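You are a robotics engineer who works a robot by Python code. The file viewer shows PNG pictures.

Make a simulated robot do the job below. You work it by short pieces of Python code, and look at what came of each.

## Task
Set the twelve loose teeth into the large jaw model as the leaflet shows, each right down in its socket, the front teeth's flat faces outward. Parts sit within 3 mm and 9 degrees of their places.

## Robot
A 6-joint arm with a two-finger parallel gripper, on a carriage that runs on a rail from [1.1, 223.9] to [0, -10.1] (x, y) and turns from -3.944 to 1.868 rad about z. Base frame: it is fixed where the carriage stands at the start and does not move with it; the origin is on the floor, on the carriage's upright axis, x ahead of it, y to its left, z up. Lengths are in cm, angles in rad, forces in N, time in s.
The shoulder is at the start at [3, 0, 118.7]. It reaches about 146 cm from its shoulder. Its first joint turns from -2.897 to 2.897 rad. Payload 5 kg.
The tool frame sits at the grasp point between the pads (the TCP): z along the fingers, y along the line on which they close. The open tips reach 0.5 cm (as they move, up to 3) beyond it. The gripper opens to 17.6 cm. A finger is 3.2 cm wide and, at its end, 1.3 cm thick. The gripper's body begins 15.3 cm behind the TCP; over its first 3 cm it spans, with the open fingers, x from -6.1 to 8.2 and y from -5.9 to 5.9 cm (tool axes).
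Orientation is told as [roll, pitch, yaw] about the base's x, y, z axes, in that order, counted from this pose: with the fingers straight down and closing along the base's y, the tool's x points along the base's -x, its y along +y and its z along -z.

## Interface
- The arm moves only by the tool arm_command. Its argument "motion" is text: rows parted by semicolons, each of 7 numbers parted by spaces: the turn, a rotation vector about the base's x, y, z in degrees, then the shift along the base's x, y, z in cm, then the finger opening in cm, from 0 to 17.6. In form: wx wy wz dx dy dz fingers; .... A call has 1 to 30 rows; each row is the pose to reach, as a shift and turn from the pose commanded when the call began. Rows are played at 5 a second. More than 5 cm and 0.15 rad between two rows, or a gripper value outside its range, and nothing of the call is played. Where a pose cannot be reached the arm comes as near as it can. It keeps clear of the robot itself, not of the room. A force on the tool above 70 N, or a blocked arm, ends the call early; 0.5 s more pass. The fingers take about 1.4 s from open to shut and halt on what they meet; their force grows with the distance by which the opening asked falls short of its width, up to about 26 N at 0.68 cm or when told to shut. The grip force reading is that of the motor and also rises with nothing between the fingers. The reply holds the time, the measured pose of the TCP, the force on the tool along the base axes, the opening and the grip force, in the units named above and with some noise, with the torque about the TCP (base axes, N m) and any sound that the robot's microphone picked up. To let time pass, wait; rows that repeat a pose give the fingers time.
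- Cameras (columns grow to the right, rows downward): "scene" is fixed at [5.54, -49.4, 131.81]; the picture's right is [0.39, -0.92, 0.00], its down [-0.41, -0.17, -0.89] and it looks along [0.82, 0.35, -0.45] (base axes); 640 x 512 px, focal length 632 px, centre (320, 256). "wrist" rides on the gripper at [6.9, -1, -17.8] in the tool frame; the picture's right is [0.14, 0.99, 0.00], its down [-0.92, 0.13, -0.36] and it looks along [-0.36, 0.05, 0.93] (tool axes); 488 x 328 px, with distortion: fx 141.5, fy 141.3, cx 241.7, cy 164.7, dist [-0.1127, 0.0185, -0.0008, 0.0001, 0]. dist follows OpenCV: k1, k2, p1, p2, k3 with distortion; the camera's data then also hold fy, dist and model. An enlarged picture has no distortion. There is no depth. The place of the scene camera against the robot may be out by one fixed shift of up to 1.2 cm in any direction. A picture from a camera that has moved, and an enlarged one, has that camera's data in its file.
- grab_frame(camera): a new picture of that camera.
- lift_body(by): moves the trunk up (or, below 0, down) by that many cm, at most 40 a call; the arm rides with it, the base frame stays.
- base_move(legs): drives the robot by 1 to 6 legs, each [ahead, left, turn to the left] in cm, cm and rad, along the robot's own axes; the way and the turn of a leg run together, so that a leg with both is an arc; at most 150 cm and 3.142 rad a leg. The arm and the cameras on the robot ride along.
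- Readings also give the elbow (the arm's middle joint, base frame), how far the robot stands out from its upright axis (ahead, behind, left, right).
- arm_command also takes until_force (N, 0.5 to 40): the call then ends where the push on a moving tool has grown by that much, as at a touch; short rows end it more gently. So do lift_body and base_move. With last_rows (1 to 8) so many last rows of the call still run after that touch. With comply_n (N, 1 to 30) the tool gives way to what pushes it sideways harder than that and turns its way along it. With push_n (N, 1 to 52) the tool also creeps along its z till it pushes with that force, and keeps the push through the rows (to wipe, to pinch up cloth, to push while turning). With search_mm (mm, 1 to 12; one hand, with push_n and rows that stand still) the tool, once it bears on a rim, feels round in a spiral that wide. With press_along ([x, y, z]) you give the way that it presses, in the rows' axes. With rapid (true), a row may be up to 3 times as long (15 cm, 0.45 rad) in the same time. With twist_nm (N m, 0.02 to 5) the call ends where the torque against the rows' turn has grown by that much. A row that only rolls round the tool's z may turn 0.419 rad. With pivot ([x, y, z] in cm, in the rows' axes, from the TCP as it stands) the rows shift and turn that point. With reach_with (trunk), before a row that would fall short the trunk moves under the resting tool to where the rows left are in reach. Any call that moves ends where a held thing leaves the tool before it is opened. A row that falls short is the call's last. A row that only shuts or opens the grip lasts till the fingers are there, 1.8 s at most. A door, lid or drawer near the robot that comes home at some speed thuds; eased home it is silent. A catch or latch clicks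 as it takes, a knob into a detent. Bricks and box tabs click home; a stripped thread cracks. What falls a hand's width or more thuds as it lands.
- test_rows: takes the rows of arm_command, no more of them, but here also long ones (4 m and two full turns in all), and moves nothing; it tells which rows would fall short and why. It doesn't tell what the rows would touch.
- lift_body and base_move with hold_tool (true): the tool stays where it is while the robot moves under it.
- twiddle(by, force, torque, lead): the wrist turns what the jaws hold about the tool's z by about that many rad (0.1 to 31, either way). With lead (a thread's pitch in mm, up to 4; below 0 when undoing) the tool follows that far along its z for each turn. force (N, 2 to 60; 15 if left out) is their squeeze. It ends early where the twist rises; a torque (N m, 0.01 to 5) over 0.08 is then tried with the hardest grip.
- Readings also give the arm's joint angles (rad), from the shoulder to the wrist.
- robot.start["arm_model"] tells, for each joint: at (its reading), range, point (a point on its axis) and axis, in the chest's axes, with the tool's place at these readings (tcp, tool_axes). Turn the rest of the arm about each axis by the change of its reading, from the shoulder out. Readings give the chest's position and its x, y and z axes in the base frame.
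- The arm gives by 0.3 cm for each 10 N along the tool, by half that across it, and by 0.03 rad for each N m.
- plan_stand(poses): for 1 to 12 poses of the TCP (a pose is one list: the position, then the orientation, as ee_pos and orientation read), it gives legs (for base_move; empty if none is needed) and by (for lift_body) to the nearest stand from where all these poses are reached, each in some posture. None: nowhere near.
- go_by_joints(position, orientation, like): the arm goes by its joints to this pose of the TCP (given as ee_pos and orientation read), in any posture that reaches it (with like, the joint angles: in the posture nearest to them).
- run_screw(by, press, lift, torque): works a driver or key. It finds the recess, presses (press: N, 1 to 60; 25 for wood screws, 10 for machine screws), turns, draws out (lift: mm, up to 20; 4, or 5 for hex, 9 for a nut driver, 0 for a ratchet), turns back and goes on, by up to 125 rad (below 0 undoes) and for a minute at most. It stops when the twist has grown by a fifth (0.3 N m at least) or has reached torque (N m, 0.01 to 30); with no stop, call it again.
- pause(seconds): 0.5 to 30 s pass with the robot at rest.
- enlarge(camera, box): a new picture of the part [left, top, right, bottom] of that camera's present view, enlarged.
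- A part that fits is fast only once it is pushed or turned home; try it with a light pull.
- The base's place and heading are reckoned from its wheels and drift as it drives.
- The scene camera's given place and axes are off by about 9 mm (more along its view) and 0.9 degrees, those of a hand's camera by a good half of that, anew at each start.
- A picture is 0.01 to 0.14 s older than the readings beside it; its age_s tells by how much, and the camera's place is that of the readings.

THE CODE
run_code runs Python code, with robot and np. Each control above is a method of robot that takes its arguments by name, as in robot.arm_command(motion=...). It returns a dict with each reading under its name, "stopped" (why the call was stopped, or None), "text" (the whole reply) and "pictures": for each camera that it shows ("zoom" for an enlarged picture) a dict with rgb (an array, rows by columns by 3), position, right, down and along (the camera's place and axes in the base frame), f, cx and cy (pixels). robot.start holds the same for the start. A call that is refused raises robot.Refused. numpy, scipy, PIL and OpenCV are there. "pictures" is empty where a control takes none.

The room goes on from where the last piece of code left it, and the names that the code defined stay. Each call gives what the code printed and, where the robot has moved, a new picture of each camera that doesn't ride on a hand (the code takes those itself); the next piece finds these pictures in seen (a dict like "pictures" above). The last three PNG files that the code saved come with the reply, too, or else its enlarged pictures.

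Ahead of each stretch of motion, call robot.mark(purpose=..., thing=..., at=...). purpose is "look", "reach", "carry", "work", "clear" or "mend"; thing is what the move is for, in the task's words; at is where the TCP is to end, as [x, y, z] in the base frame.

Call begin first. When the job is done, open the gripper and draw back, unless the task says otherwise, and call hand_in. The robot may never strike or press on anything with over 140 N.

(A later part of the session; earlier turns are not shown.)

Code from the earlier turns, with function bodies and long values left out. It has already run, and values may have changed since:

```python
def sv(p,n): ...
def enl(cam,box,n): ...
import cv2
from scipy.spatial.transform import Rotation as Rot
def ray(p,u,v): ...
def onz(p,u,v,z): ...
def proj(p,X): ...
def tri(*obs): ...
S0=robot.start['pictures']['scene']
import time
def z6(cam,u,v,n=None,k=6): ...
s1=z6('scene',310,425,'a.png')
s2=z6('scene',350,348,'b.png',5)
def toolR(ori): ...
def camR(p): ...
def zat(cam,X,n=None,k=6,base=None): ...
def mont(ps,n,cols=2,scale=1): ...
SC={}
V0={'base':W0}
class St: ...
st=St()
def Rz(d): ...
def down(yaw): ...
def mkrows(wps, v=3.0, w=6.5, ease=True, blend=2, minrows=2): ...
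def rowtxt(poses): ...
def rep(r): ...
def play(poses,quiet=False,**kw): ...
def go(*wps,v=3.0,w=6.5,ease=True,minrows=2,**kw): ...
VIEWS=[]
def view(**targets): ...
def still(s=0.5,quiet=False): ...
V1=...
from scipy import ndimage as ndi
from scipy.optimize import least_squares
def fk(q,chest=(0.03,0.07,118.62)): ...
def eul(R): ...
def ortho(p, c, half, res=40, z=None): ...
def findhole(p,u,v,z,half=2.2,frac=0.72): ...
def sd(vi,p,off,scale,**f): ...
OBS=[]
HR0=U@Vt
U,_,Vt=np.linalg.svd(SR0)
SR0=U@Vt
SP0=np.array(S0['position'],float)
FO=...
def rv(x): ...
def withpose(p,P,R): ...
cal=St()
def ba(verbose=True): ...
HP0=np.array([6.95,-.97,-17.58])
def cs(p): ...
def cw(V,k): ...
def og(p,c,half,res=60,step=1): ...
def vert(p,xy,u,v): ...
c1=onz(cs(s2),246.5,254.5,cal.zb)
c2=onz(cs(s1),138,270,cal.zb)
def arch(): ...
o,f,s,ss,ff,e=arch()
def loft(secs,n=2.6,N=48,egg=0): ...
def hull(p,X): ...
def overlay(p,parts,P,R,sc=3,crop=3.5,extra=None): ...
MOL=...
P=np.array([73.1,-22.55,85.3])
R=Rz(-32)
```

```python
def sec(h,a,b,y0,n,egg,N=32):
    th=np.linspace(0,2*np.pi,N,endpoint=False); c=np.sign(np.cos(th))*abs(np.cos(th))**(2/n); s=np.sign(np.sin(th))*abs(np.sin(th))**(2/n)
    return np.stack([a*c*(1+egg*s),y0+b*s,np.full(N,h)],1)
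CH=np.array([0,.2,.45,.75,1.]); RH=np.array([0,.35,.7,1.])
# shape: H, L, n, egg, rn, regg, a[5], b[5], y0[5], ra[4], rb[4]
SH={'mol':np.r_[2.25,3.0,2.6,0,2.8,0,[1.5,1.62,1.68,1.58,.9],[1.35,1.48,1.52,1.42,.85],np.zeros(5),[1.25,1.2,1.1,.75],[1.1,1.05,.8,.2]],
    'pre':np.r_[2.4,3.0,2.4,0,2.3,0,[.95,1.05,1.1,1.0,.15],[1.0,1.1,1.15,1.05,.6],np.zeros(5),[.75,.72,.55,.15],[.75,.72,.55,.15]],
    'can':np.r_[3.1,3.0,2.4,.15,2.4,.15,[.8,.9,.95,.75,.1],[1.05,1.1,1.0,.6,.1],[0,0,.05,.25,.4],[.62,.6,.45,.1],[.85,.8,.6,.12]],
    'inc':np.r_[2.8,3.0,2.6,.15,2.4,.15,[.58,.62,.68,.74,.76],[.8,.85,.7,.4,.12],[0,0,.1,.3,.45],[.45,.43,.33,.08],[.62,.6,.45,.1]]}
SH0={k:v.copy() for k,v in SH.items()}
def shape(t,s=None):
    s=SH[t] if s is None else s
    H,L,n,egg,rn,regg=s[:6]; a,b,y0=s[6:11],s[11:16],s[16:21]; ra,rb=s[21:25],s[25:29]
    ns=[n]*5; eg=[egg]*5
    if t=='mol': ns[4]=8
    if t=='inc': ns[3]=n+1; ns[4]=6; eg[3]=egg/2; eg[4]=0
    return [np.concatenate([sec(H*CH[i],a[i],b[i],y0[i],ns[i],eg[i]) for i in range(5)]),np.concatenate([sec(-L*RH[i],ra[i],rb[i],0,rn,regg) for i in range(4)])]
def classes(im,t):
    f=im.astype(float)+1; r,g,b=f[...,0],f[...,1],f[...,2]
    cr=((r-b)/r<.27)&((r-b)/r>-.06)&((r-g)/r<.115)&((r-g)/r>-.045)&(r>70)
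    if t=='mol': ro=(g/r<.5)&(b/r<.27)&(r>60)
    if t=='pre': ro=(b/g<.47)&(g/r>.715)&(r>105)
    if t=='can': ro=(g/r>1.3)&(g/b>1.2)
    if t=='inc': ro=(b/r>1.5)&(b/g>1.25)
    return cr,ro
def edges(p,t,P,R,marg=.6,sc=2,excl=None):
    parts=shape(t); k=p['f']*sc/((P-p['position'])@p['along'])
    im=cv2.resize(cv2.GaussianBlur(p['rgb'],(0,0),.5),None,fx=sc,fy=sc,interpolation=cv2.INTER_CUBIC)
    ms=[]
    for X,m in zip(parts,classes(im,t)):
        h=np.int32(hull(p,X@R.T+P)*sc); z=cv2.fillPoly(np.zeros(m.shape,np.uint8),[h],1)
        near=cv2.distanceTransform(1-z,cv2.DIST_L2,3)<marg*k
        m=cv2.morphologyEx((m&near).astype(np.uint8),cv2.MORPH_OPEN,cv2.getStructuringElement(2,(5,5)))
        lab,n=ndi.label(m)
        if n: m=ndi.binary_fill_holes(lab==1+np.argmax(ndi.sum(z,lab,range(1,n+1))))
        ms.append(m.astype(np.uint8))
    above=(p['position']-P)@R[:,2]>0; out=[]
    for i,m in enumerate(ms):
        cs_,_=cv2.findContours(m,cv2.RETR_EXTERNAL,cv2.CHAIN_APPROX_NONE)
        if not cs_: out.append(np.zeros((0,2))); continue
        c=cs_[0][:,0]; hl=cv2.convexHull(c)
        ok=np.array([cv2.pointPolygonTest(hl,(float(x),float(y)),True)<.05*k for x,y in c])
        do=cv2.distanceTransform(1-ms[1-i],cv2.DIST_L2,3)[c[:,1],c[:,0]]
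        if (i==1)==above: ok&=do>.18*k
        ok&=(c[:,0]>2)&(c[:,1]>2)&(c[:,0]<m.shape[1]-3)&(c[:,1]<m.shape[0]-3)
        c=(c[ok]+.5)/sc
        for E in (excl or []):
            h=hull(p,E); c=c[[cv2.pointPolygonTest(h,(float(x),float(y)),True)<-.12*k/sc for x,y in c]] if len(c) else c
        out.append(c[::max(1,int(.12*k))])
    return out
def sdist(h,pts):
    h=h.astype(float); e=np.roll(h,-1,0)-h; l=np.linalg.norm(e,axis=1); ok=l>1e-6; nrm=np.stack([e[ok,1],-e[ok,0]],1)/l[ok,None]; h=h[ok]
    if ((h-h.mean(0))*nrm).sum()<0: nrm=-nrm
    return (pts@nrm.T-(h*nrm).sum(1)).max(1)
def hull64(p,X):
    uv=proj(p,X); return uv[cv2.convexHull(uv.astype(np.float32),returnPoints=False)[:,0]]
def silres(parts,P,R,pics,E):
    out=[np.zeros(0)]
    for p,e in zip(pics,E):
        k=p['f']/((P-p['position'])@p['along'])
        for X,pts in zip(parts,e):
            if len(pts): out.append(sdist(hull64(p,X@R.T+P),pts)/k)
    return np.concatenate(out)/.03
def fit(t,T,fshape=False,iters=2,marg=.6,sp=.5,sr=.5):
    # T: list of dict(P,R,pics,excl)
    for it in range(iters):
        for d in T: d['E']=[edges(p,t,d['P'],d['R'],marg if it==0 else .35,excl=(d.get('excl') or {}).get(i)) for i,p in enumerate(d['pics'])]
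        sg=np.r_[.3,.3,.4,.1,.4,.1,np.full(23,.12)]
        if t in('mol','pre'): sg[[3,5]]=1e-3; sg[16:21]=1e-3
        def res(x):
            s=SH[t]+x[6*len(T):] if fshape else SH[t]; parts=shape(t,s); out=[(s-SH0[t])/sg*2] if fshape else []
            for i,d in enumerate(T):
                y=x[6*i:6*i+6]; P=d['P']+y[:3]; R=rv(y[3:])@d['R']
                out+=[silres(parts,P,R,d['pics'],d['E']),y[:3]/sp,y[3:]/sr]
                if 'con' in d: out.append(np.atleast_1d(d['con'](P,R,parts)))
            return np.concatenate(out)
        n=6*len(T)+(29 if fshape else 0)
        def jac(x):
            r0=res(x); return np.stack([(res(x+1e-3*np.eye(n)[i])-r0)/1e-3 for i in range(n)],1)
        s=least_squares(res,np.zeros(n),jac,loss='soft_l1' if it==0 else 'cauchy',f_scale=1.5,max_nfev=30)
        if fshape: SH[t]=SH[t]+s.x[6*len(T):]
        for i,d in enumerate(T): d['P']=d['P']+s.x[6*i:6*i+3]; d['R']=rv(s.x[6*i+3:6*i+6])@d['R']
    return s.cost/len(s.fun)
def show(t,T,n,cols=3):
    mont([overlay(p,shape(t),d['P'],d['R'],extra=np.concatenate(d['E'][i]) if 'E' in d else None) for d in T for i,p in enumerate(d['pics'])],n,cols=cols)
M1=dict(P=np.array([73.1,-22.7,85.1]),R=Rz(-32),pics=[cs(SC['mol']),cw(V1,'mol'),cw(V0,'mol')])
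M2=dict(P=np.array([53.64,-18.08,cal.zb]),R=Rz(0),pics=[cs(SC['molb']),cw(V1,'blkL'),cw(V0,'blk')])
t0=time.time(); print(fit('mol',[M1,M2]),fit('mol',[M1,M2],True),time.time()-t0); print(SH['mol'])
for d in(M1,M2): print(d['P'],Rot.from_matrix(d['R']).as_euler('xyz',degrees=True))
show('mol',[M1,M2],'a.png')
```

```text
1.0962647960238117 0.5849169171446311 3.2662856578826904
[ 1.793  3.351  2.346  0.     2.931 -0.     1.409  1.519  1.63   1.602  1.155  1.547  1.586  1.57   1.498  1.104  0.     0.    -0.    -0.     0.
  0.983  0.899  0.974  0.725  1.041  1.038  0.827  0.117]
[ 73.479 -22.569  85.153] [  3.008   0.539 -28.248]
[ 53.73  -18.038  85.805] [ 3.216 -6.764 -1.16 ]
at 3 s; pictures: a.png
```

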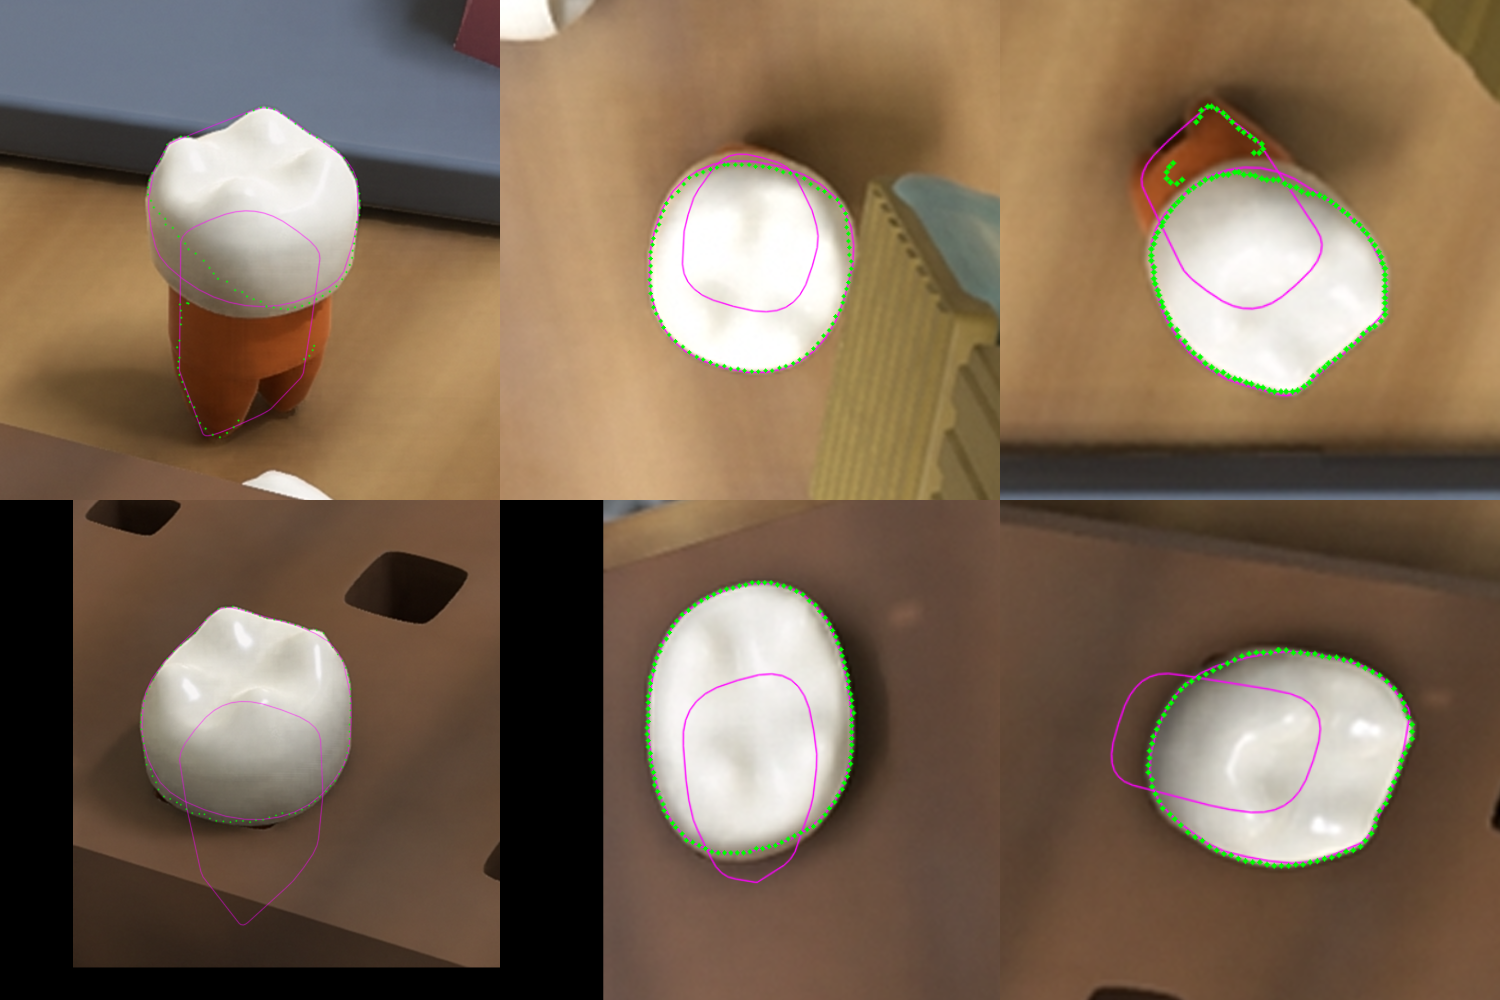

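```python
def classes(f,t):
    f=f.astype(float)+1; r,g,b=f[...,0],f[...,1],f[...,2]
    cr=((r-b)/r<.36)&((r-b)/r>-.1)&((r-g)/r<.16)&((r-g)/r>-.06)&(r>55)
    if t=='mol': ro=(g/r<.56)&(b/r<.35)&(r>40)
    if t=='pre': ro=(b/g<.5)&(g/r>.69)&(r>70)
    if t=='can': ro=(g/r>1.2)&(g/b>1.15)
    if t=='inc': ro=(b/r>1.4)&(b/g>1.15)
    return cr,ro
def edges(p,t,P,R,marg=.6,excl=None):
    parts=shape(t); k=p['f']/((P-p['position'])@p['along'])
    im=cv2.GaussianBlur(p['rgb'].astype(np.float32),(0,0),.6); Hh,Ww=im.shape[:2]
    hs=[hull64(p,X@R.T+P) for X in parts]; above=(p['position']-P)@R[:,2]>0; out=[]
    for i,h in enumerate(hs):
        hc=np.r_[h,h[:1]]; L=np.r_[0,np.cumsum(np.linalg.norm(np.diff(hc,axis=0),axis=1))]
        at=lambda s:np.stack([np.interp(s%L[-1],L,hc[:,j]) for j in(0,1)],1)
        s=np.arange(0,L[-1],.12*k); c=at(s); tg=at(s+.12*k)-at(s-.12*k); tg/=np.linalg.norm(tg,axis=1)[:,None]
        nr=np.stack([tg[:,1],-tg[:,0]],1); nr*=np.sign(((c-h.mean(0))*nr).sum())
        if (i==1)==above: ok=sdist(hs[1-i],c)>.12*k; c,nr,tg=c[ok],nr[ok],tg[ok]
        if not len(c): out.append(np.zeros((0,2))); continue
        dd=7; ds=np.arange(-int(marg*k*2)-dd,int(marg*k*2)+dd+1)*.5
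        pr=0
        for o_ in(-1,0,1):
            g=(c[:,None]+ds[None,:,None]*nr[:,None]+o_*tg[:,None]-.5).astype(np.float32)
            pr=pr+cv2.remap(im,g[...,0],g[...,1],cv2.INTER_CUBIC,borderMode=cv2.BORDER_REPLICATE)/3
        pr=np.clip(pr,0,255)
        gr=np.linalg.norm(np.gradient(pr,axis=1),axis=2); cl=classes(pr,t)[i]
        ins=np.roll(cl,dd,1); outs=np.roll(cl,-dd,1)
        if i==0: outs&=np.roll(pr[...,0],-dd,1)>.6*np.roll(pr[...,0],dd,1)
        pk=(gr>=np.roll(gr,1,1))&(gr>=np.roll(gr,-1,1))
        sc_=np.sqrt(gr)*pk*ins*(1-.75*outs)*np.exp(-.5*(ds/(marg*k*.8))**2); sc_[:,:dd]=0; sc_[:,-dd:]=0
        j=sc_.argmax(1); ii=np.arange(len(c)); ok=sc_[ii,j]>1.5
        q=(c+ds[j,None]*nr)[ok]; q=q[(q[:,0]>3)&(q[:,1]>3)&(q[:,0]<Ww-3)&(q[:,1]<Hh-3)]
        for E in (excl or []):
            if len(q): q=q[sdist(hull64(p,E),q)>.1*k]
        out.append(q)
    return out
ZT=82.08
SH['mol']=SH0['mol'].copy()
up=lambda P,R,parts: R[:2,2]/.005
M1.update(P=np.array([73.3,-22.6,85.0]),R=Rz(-30),con=up); M2.update(P=np.array([53.64,-18.08,cal.zb]),R=Rz(0),con=up)
print(fit('mol',[M1,M2]),fit('mol',[M1,M2],True,3)); print(SH['mol'])
def pose(d): return d['P'],Rot.from_matrix(d['R']).as_euler('xyz',degrees=True)
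for d in(M1,M2): print(*pose(d))
show('mol',[M1,M2],'a.png')
```

```text
0.6276937370326013 0.24843427727953124
[ 2.168  3.045  2.385 -0.     3.145  0.     1.387  1.591  1.65   1.607  1.11   1.417  1.562  1.575  1.504  1.046  0.    -0.     0.    -0.     0.
  1.211  1.282  1.143  0.779  1.078  0.989  0.729 -0.   ]
[ 73.434 -22.598  84.839] [ -0.195   0.062 -30.974]
[ 53.643 -18.077  85.526] [0.019 0.093 1.165]
at 3 s; pictures: a.png
```

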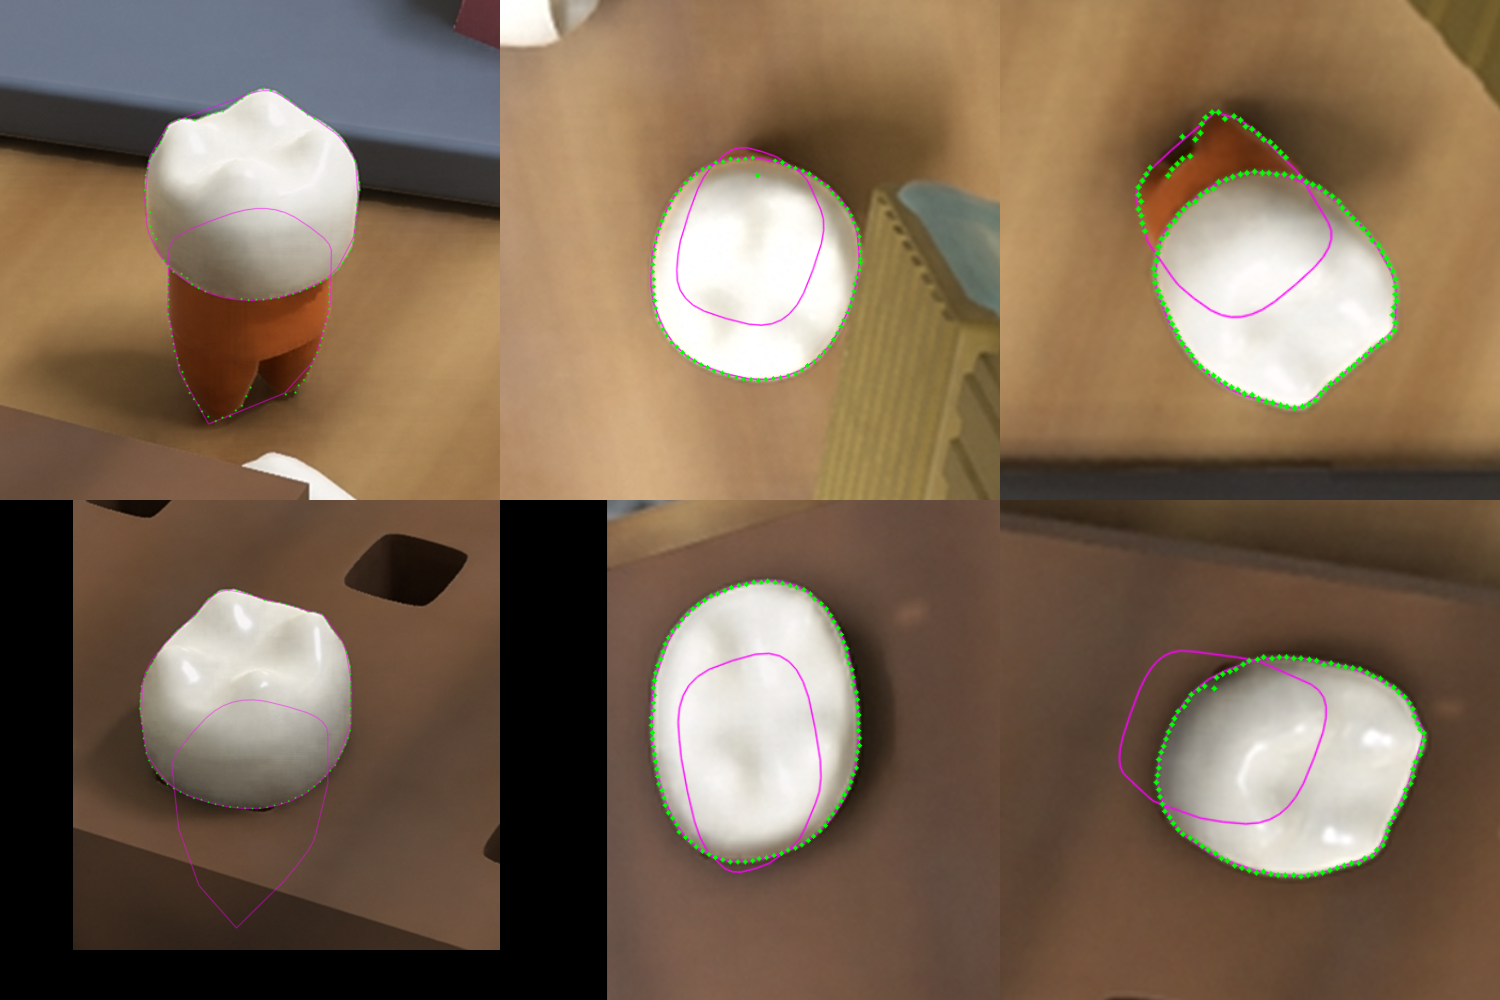

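```python
V1['pre0']=zat('wrist',[52,-27,83]); V1['inc2b']=zat('wrist',[64,-3,83])
SC['inc2']=zat('scene',[65,-3,83])
def lying(root,crown,roll=0):
    z=crown-root; z[2]=0; z/=np.linalg.norm(z); y=np.cross([0,0,1.],z); x=np.cross(y,z)
    return root+z*2.9,np.stack([x,y,z],1)@Rz(roll)
def ini(k,off,a,b,z,roll=0):
    p=cw(V1,k); return dict(zip('PR',lying(onz(p,(a[0]-off[0])/1.5,(a[1]-off[1])/1.5,z),onz(p,(b[0]-off[0])/1.5,(b[1]-off[1])/1.5,z),roll)))
P1=dict(zip('PR',lying(onz(cs(s1),28,440,82.9),onz(cs(s1),315,395,83.2))));P1['pics']=[cs(s1),cw(V0,'pre'),cw(V1,'pre0')]
P2=ini('pre',(0,981),(370,1095),(385,1288),83.1);P2['pics']=[cs(s1),cw(V0,'pre'),cw(V1,'pre')]
P3=ini('pre',(0,981),(290,1365),(445,1350),83.1,45);P3['pics']=[cs(s1),cw(V0,'pre'),cw(V1,'pre')]
P4=ini('inc4',(732,981),(1100,1256),(1268,1260),83.,70);P4['pics']=[cs(SC['pre2']),cw(V0,'mol'),cw(V1,'inc4')]
def box(lo,hi): return np.array([[x,y,z] for x in(lo[0],hi[0]) for y in(lo[1],hi[1]) for z in(lo[2],hi[2])],float)
BLK=box((50.86,-26.17,ZT),(66.84,-4.58,cal.zb))
P1['excl']={2:[BLK]};P2['excl']={2:[BLK]};P3['excl']={2:[BLK]};P4['excl']={0:[BLK],1:[BLK],2:[BLK]}
def bestroll(t,d,rolls):
    out=[]
    for r_ in rolls:
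        e=dict(d); e['R']=d['R']@Rz(r_); c=fit(t,[e],iters=3); out.append((c,r_,e))
    out.sort(key=lambda a:a[0]); print([(round(c,3),r_,desc(e)[-1]) for c,r_,e in out]); d.update(out[0][2])
def desc(d):
    R=d['R']; z=R[:,2]; yh=np.cross([0,0,1.],z); yh/=np.linalg.norm(yh); u=np.cross(z,yh)
    return d['P'].round(2),'head',round(float(np.degrees(np.arctan2(z[1],z[0]))),1),'elev',round(float(np.degrees(np.arcsin(z[2]))),1),'roll',round(float(np.degrees(np.arctan2(R[:,1]@u,R[:,1]@yh))),1)
PS=[P1,P2,P3,P4]
for d in PS: bestroll('pre',d,[0,45,90,135])
print(fit('pre',PS,True,3)); print(SH['pre'])
for d in PS: print(*desc(d),min((X@d['R'].T+d['P'])[:,2].min() for X in shape('pre')))
show('pre',PS[:2],'a.png');show('pre',PS[2:],'b.png')
```

```text
[(np.float64(1.232), 135, -179.5), (np.float64(1.24), 0, -0.3), (np.float64(1.246), 45, -0.3), (np.float64(1.313), 90, 77.0)]
[(np.float64(1.143), 135, 174.2), (np.float64(1.152), 0, -5.8), (np.float64(1.211), 90, 69.3), (np.float64(1.236), 45, 68.6)]
[(np.float64(1.138), 45, 97.0), (np.float64(1.15), 90, 96.3), (np.float64(1.163), 0, 96.9), (np.float64(1.384), 135, 155.1)]
[(np.float64(0.883), 0, 36.7), (np.float64(0.903), 135, -143.2), (np.float64(1.135), 45, 126.8), (np.float64(1.136), 90, 133.7)]
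0.41526589794056634
[ 2.367  2.862  2.673  0.     2.721  0.     0.927  1.023  1.05   1.022 -0.     1.136  1.185  1.194  1.089  0.868 -0.     0.     0.    -0.    -0.
  0.785  0.809  0.64   0.22   0.756  0.786  0.635  0.209]
[ 50.49 -27.33  82.93] head -60.1 elev 7.1 roll 179.1 81.96897095851223
[ 55.65 -27.45  82.98] head -10.3 elev 6.3 roll 176.3 82.01276649809694
[ 59.63 -28.77  83.08] head 81.2 elev 13.9 roll 90.8 81.98119288955897
[ 68.18 -26.3   83.11] head 76.5 elev 12.0 roll 47.1 82.00022496061783
at 3 s; pictures: a.png, b.png
```

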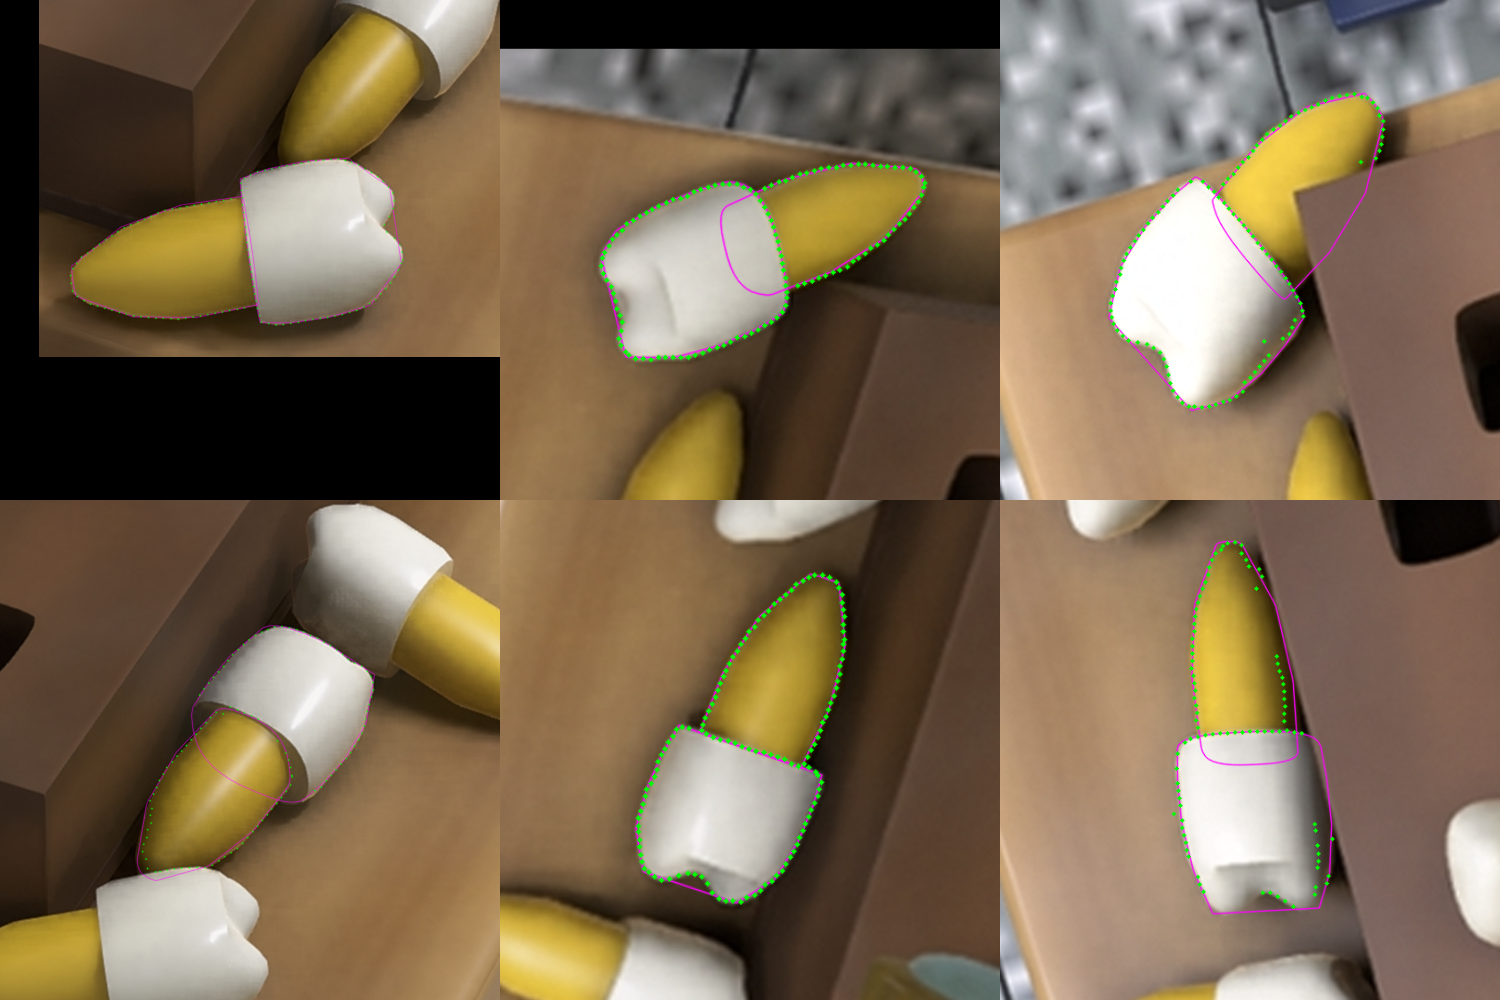

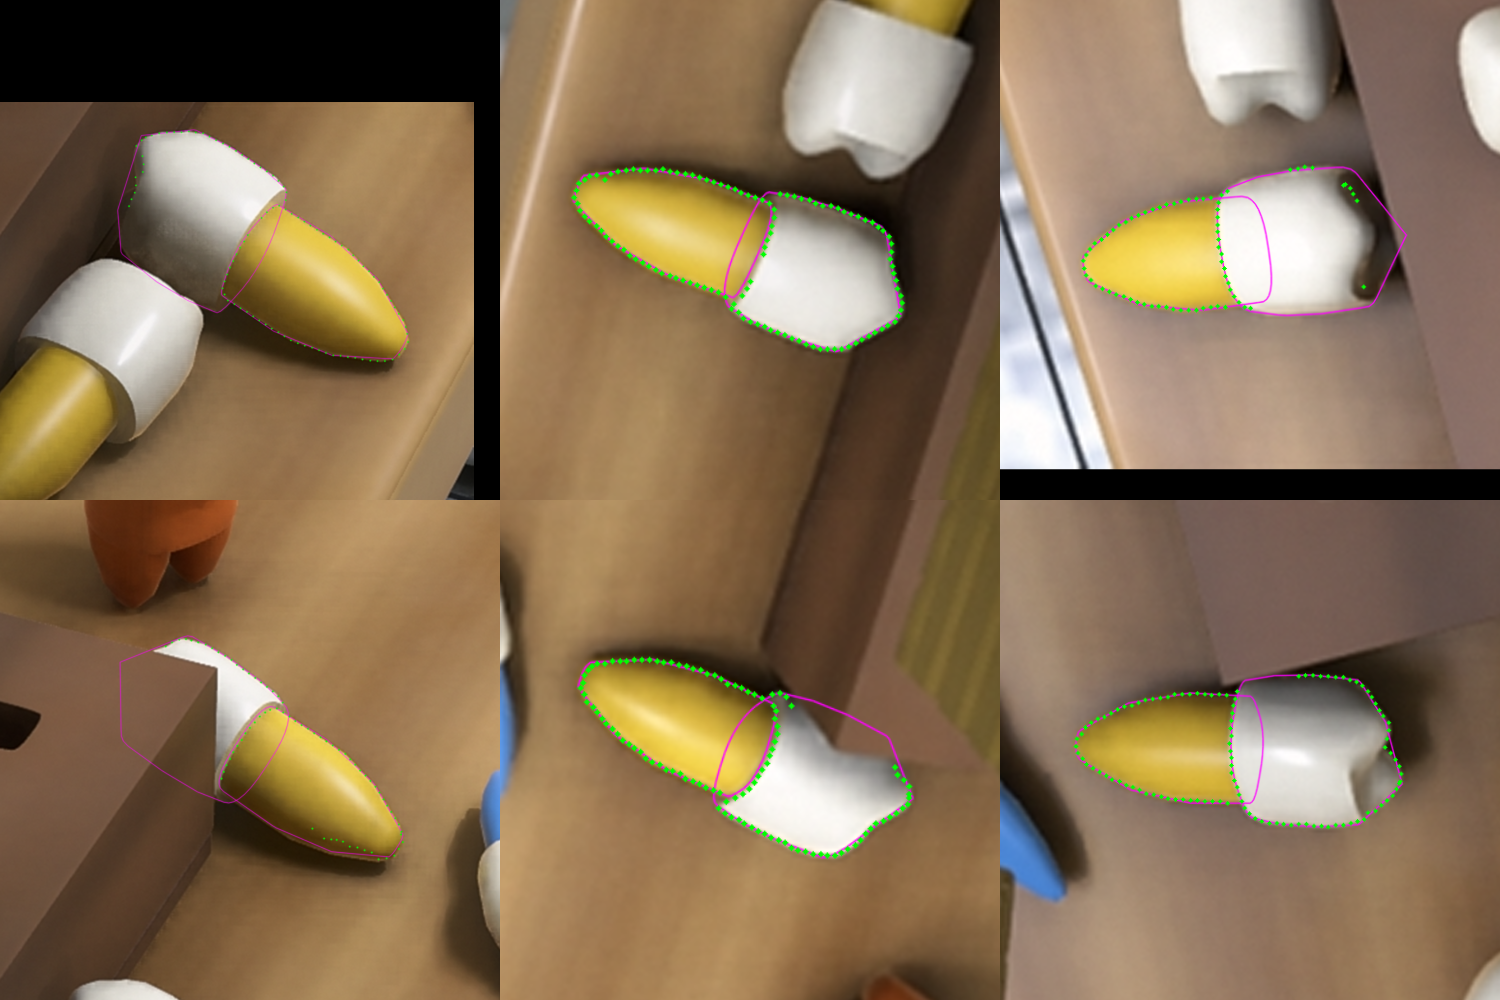

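```python
ZT=82.0
I1=ini('inc1',(0,0),(347,285),(255,135),82.7);I1['pics']=[cs(SC['inc']),cw(V0,'blk'),cw(V1,'inc1')];I1['excl']={0:[BLK],1:[BLK],2:[BLK]}
I2=ini('inc2',(732,0),(965,255),(1050,75),82.8);I2['pics']=[cs(SC['inc2']),cw(V0,'blk'),cw(V1,'inc2b')];I2['excl']={0:[BLK],1:[BLK],2:[BLK]}
I3=ini('inc2',(732,0),(1092,352),(930,348),82.8);I3['pics']=[cs(SC['inc2']),cw(V1,'inc2'),cw(V1,'inc2b')];I3['excl']={0:[BLK]}
I4=ini('inc4',(732,981),(1092,1336),(958,1202),82.8);I4['pics']=[cs(SC['pre2']),cw(V0,'mol'),cw(V1,'inc4')]
ontab=lambda P,R,parts:(min((X@R.T+P)[:,2].min() for X in parts)-ZT)/.01
IS=[I1,I2,I3,I4]
for d in IS: d['con']=ontab; bestroll('inc',d,range(0,360,45))
print(fit('inc',IS,True,3))
for d in IS: bestroll('inc',d,range(0,360,45))
print(fit('inc',IS,True,3)); print(SH['inc'])
for d in IS: print(*desc(d))
show('inc',IS[:2],'a.png');show('inc',IS[2:],'b.png')
C1=ini('can',(0,490.5),(345,722),(178,690),82.9);C1['pics']=[cs(SC['can']),cw(V1,'can')];C1['con']=ontab
C2=dict(P=np.array([58.84,-23.5,cal.zb]),R=Rz(180),con=up,pics=[cs(SC['molb']),cw(V1,'pre')])
bestroll('can',C1,range(0,360,45)); fit('can',[C2])
print(fit('can',[C1,C2],True,3)); bestroll('can',C1,range(0,360,45)); print(SH['can']); print(desc(C1),pose(C2))
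show('can',[C1,C2],'c.png',2)
```

```text
[(np.float64(0.754), 225, 170.8), (np.float64(1.18), 90, 145.1), (np.float64(1.186), 315, -54.2), (np.float64(1.186), 180, 145.9), (np.float64(1.192), 135, 144.1), (np.float64(1.276), 270, -55.5), (np.float64(1.42), 45, 26.9), (np.float64(1.445), 0, 29.9)]
[(np.float64(0.51), 225, -147.4), (np.float64(0.516), 270, -147.7), (np.float64(0.52), 180, -147.3), (np.float64(0.817), 90, 87.8), (np.float64(0.836), 135, 89.7), (np.float64(0.838), 315, 45.5), (np.float64(0.839), 0, 45.4), (np.float64(0.85), 45, 43.7)]
[(np.float64(0.426), 45, 73.6), (np.float64(0.439), 90, 73.6), (np.float64(0.469), 135, 107.2), (np.float64(0.472), 180, 107.5), (np.float64(0.681), 315, -74.1), (np.float64(0.689), 0, -73.8), (np.float64(0.698), 225, -108.7), (np.float64(0.736), 270, -102.6)]
[(np.float64(0.566), 315, -33.4), (np.float64(0.576), 0, -33.7), (np.float64(0.58), 270, -33.6), (np.float64(0.902), 135, 156.3), (np.float64(1.12), 90, 46.8), (np.float64(1.137), 45, 52.2), (np.float64(1.174), 225, -165.5), (np.float64(1.175), 180, -162.0)]
0.35758024430394975
[(np.float64(0.333), 315, 170.3), (np.float64(0.359), 0, 169.9), (np.float64(0.361), 45, 169.9), (np.float64(0.393), 225, -22.1), (np.float64(0.395), 180, -21.6), (np.float64(0.669), 270, 142.9), (np.float64(0.731), 135, -52.7), (np.float64(0.79), 90, -59.1)]
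[(np.float64(0.409), 0, -140.3), (np.float64(0.411), 315, -140.6), (np.float64(0.417), 45, -140.3), (np.float64(0.696), 270, 89.8), (np.float64(0.702), 225, 89.5), (np.float64(0.82), 180, 41.9), (np.float64(0.849), 90, 41.9), (np.float64(0.853), 135, 41.3)]
[(np.float64(0.249), 90, 86.9), (np.float64(0.255), 0, 87.0), (np.float64(0.257), 45, 87.5), (np.float64(0.27), 315, 87.4), (np.float64(0.388), 270, -78.4), (np.float64(0.404), 180, -98.2), (np.float64(0.411), 225, -97.8), (np.float64(0.416), 135, -97.7)]
[(np.float64(0.417), 315, -40.2), (np.float64(0.422), 45, -40.3), (np.float64(0.429), 0, -40.4), (np.float64(0.713), 180, 139.8), (np.float64(1.042), 135, 64.8), (np.float64(1.083), 90, 65.1), (np.float64(1.351), 225, -152.5), (np.float64(1.388), 270, -154.7)]
0.3757396456072905
[ 2.769  2.889  2.657  0.159  2.603  0.121  0.622  0.697  0.586  0.733  0.748  0.798  0.845  0.012  0.217  0.001 -0.004 -0.027 -0.317  0.538  0.625
  0.44   0.449  0.358  0.11   0.631  0.662  0.521  0.172]
[54.74 -1.51 82.66] head -140.1 elev 2.6 roll 163.3
[63.12 -2.05 82.8 ] head 149.5 elev 6.0 roll -139.5
[68.96 -1.82 82.83] head -104.5 elev -1.4 roll 91.6
[ 67.24 -31.28  82.83] head -155.0 elev 4.6 roll -41.8
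[(np.float64(1.024), 90, 0.6), (np.float64(1.029), 45, 0.1), (np.float64(1.03), 315, 0.6), (np.float64(1.045), 0, 3.7), (np.float64(1.259), 135, -156.7), (np.float64(1.274), 180, -157.2), (np.float64(1.291), 270, -157.1), (np.float64(1.304), 225, -157.1)]
0.22385937309400689
[(np.float64(0.206), 45, 11.4), (np.float64(0.219), 315, 11.4), (np.float64(0.219), 270, 11.4), (np.float64(0.237), 0, 11.5), (np.float64(0.238), 90, 11.6), (np.float64(0.466), 225, -160.1), (np.float64(0.484), 135, -160.1), (np.float64(0.506), 180, -159.7)]
[3.24  2.899 2.455 0.146 2.353 0.143 0.73  0.881 0.916 0.762 0.249 1.048 1.12  1.04  0.328 0.202 0.012 0.01  0.08  0.654 0.467 0.62  0.587 0.454
 0.116 0.865 0.941 0.747 0.282]
(array([75.95, -5.12, 82.82]), 'head', -121.0, 'elev', 3.5, 'roll', 11.4) (array([ 58.805, -23.491,  85.558]), array([ -0.055,  -0.057, 179.827]))
at 3 s; pictures: a.png, b.png, c.png
```

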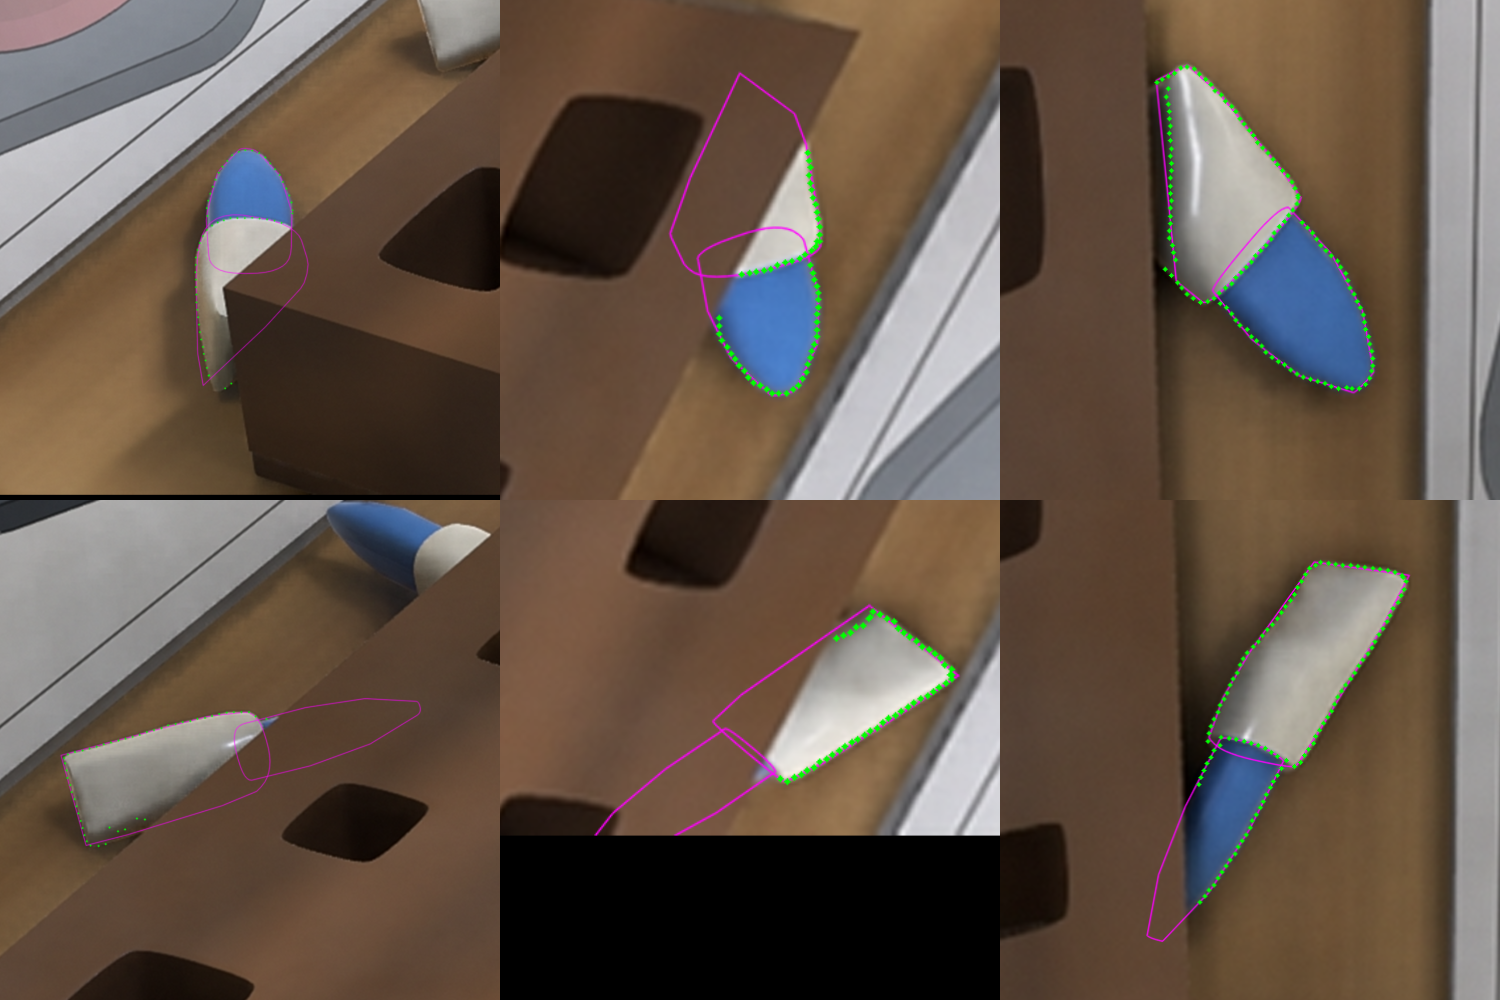

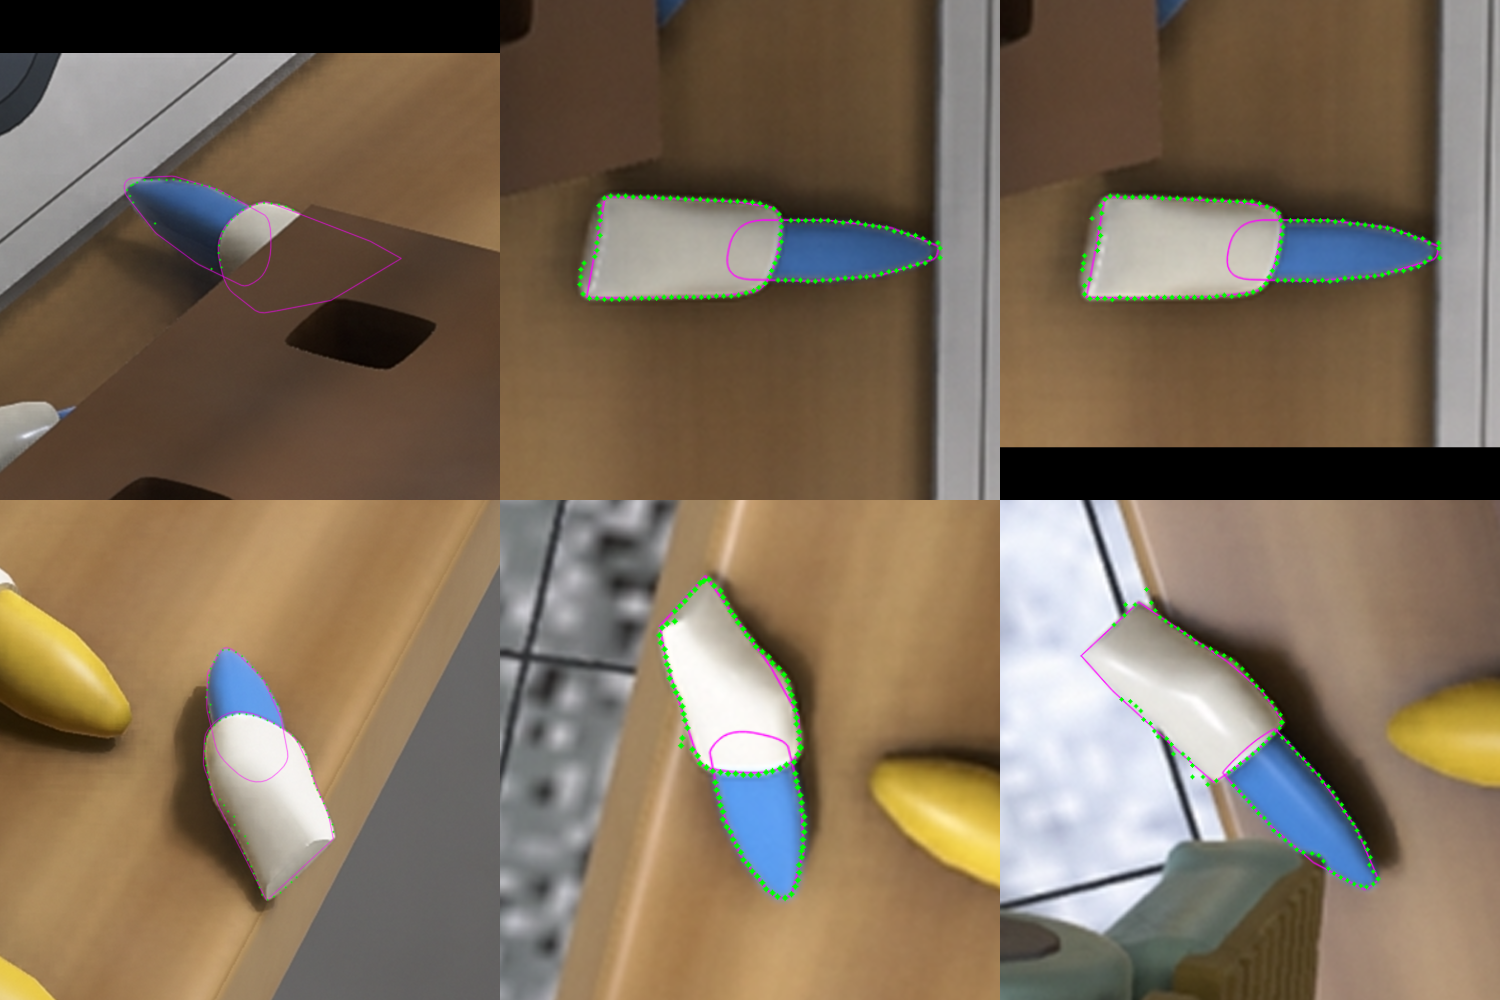

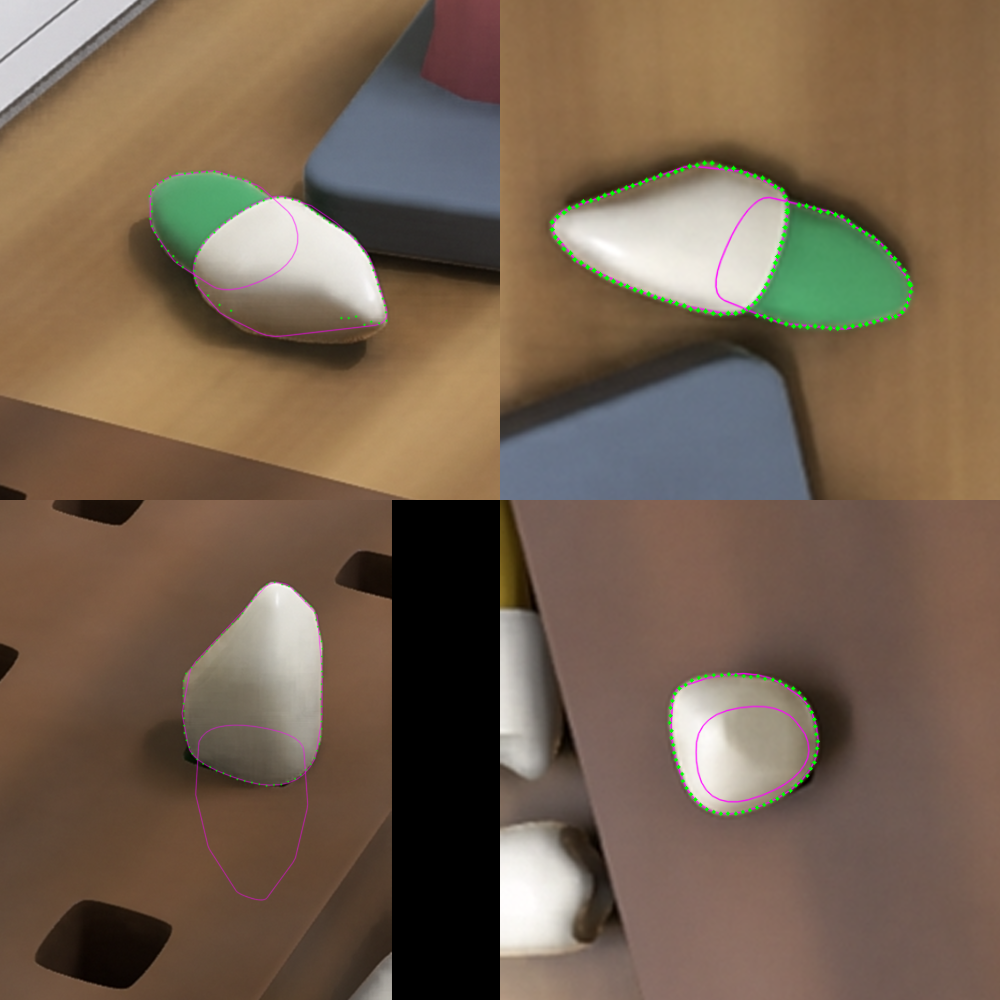

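```python
AREA={}
for vi,p_,k,uv in OBS:
    if vi!='S':
        q=cw(VIEWS[vi],[kk for kk in VIEWS[vi] if VIEWS[vi][kk] is p_][0]); _,_,pts=findhole(q,*uv,cal.X[k][2]); AREA[k]=len(pts)/1600
print({k:round(v,2) for k,v in AREA.items()})
def inpic(q,X,m=1.3):
    if (X-q['position'])@q['along']<3: return False
    uv=proj(q,X+np.array([[m,m,0],[m,-m,0],[-m,m,0],[-m,-m,0]])); h,w=q['rgb'].shape[:2]
    return (uv>0).all() and (uv[:,0]<w).all() and (uv[:,1]<h).all()
GROUPS=dict(g1=(94.5,-19.5,86.6,6),g2=(93.5,-10,86.6,6),g3=(61,-20.8,85.6,4.5),g4=(61,-10,85.6,4.5),g5=(55,-10,85.6,5))
def vidx(V): return [j for j,W in enumerate(VIEWS) if W is V][0]
def look(doba=True,pause=True,**targets):
    if pause: still(quiet=True)
    V=view(**targets); b=V['base']; vi=len(VIEWS)-1; got={}
    for g,t in GROUPS.items():
        X=np.array(t[:3]); d=X-b['position']
        if d@b['along']<.45*np.linalg.norm(d): continue
        u,v=proj(b,X)
        if not(0<u<488 and 0<v<255): continue
        V[g]=z6('wrist',u,v,k=t[3]); q=cw(V,g)
        for k,X in cal.X.items():
            if k in got or k in FILLED or not inpic(q,X,1.0): continue
            uv,im,pts=findhole(q,*proj(q,X),X[2])
            if uv is None: continue
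            a=len(pts)/1600/AREA[k]
            if abs(a-1)<(.05 if k[0]=='b' else .09): got[k]=(vi,V[g],k,uv)
    OBS.extend(got.values()); V['n']=len(got)
    if got and doba:
        ba(False); P,R=cal.T[vi]
        print('view',vi,list(got),'tool',P,'-read',P-V['P'],'-cmd',P-V['cP'],'rot-cmd',np.degrees(Rot.from_matrix(R@V['cR'].T).as_rotvec()),'zb',round(cal.zb,2))
    else: print('view',vi,'no features; read-cmd',V['P']-V['cP'])
    return V
FILLED=set()
def toolof(V): return cal.T.get(vidx(V),(V['P'],V['R']))
def refresh(p):
    for V in VIEWS:
        for k,q in V.items():
            if isinstance(q,dict) and q.get('rgb') is p['rgb'] and q['rgb'].shape[1]==488: return cw(V,k)
    return cs(p)
def refit(t,d,add=(),excl=None,**kw):
    d['pics']=[refresh(p) for p in d['pics']]
    for p in add:
        if excl is not None: d.setdefault('excl',{})[len(d['pics'])]=excl
        d['pics'].append(p)
    return fit(t,[d],**kw)
def fingers(P,R,w):
    out=[]
    for s in(1,-1):
        out+=[box((-1.6,s*w/2,-1.7),(1.6,s*(w/2+1.3),cal.zt+.1))@R.T+P,box((-1.8,s*w/2,-7),(1.8,s*(w/2+2.6),-1.0))@R.T+P]
    return out
st.P=st.P+[-.07,.07,-.03]
robot.mark(purpose='reach',thing='molar standing on the table',at=[73.4,-22.6,88.2])
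go(([73.43,-22.6,92],down(-31),4.6))
V2=look(mol=(73.4,-22.6,86,5))
V2['sc']=zat('scene',st.P+[0,0,-3],k=5)
print(refit('mol',M1,[cw(V2,'mol')],fingers(*toolof(V2),4.6)),pose(M1))
mont([V2['mol'],V2['sc']],'a.png',scale=1.25)
```

```text
{'L5': 2.41, 'L4': 2.33, 'L3': 1.95, 'L2': 1.08, 'L1': 1.05, 'R1': 1.05, 'R2': 1.05, 'R3': 1.87, 'R4': 2.42, 'R5': 2.39, 'b00': 2.92, 'b02': 2.91, 'b03': 6.17, 'b11': 2.92, 'b12': 1.6, 'b13': 2.91, 'b20': 1.6, 'b21': 1.61, 'b22': 1.6, 'b23': 2.88}
t 5.1 pos [73.22, -22.73, 92.05] ori [-0.003, 0.0, -0.544] F [1.1, 0.3, 0.0] T [0.04, -0.04, 0.02] w 4.61 gf 0.0 stop None {}
view 2 ['L2', 'L3', 'L4', 'L5', 'b11', 'b20', 'b21', 'b12', 'b13', 'b22', 'b23'] tool [ 73.218 -22.686  91.986] -read [-0.042  0.014 -0.024] -cmd [-0.212 -0.086 -0.014] rot-cmd [-0.061  0.053 -0.167] zb 85.58
0.2896074987378012 (array([ 73.49 , -22.619,  84.848]), array([ -0.292,   0.098, -31.   ]))
at 6 s; pictures: scene, a.png
```

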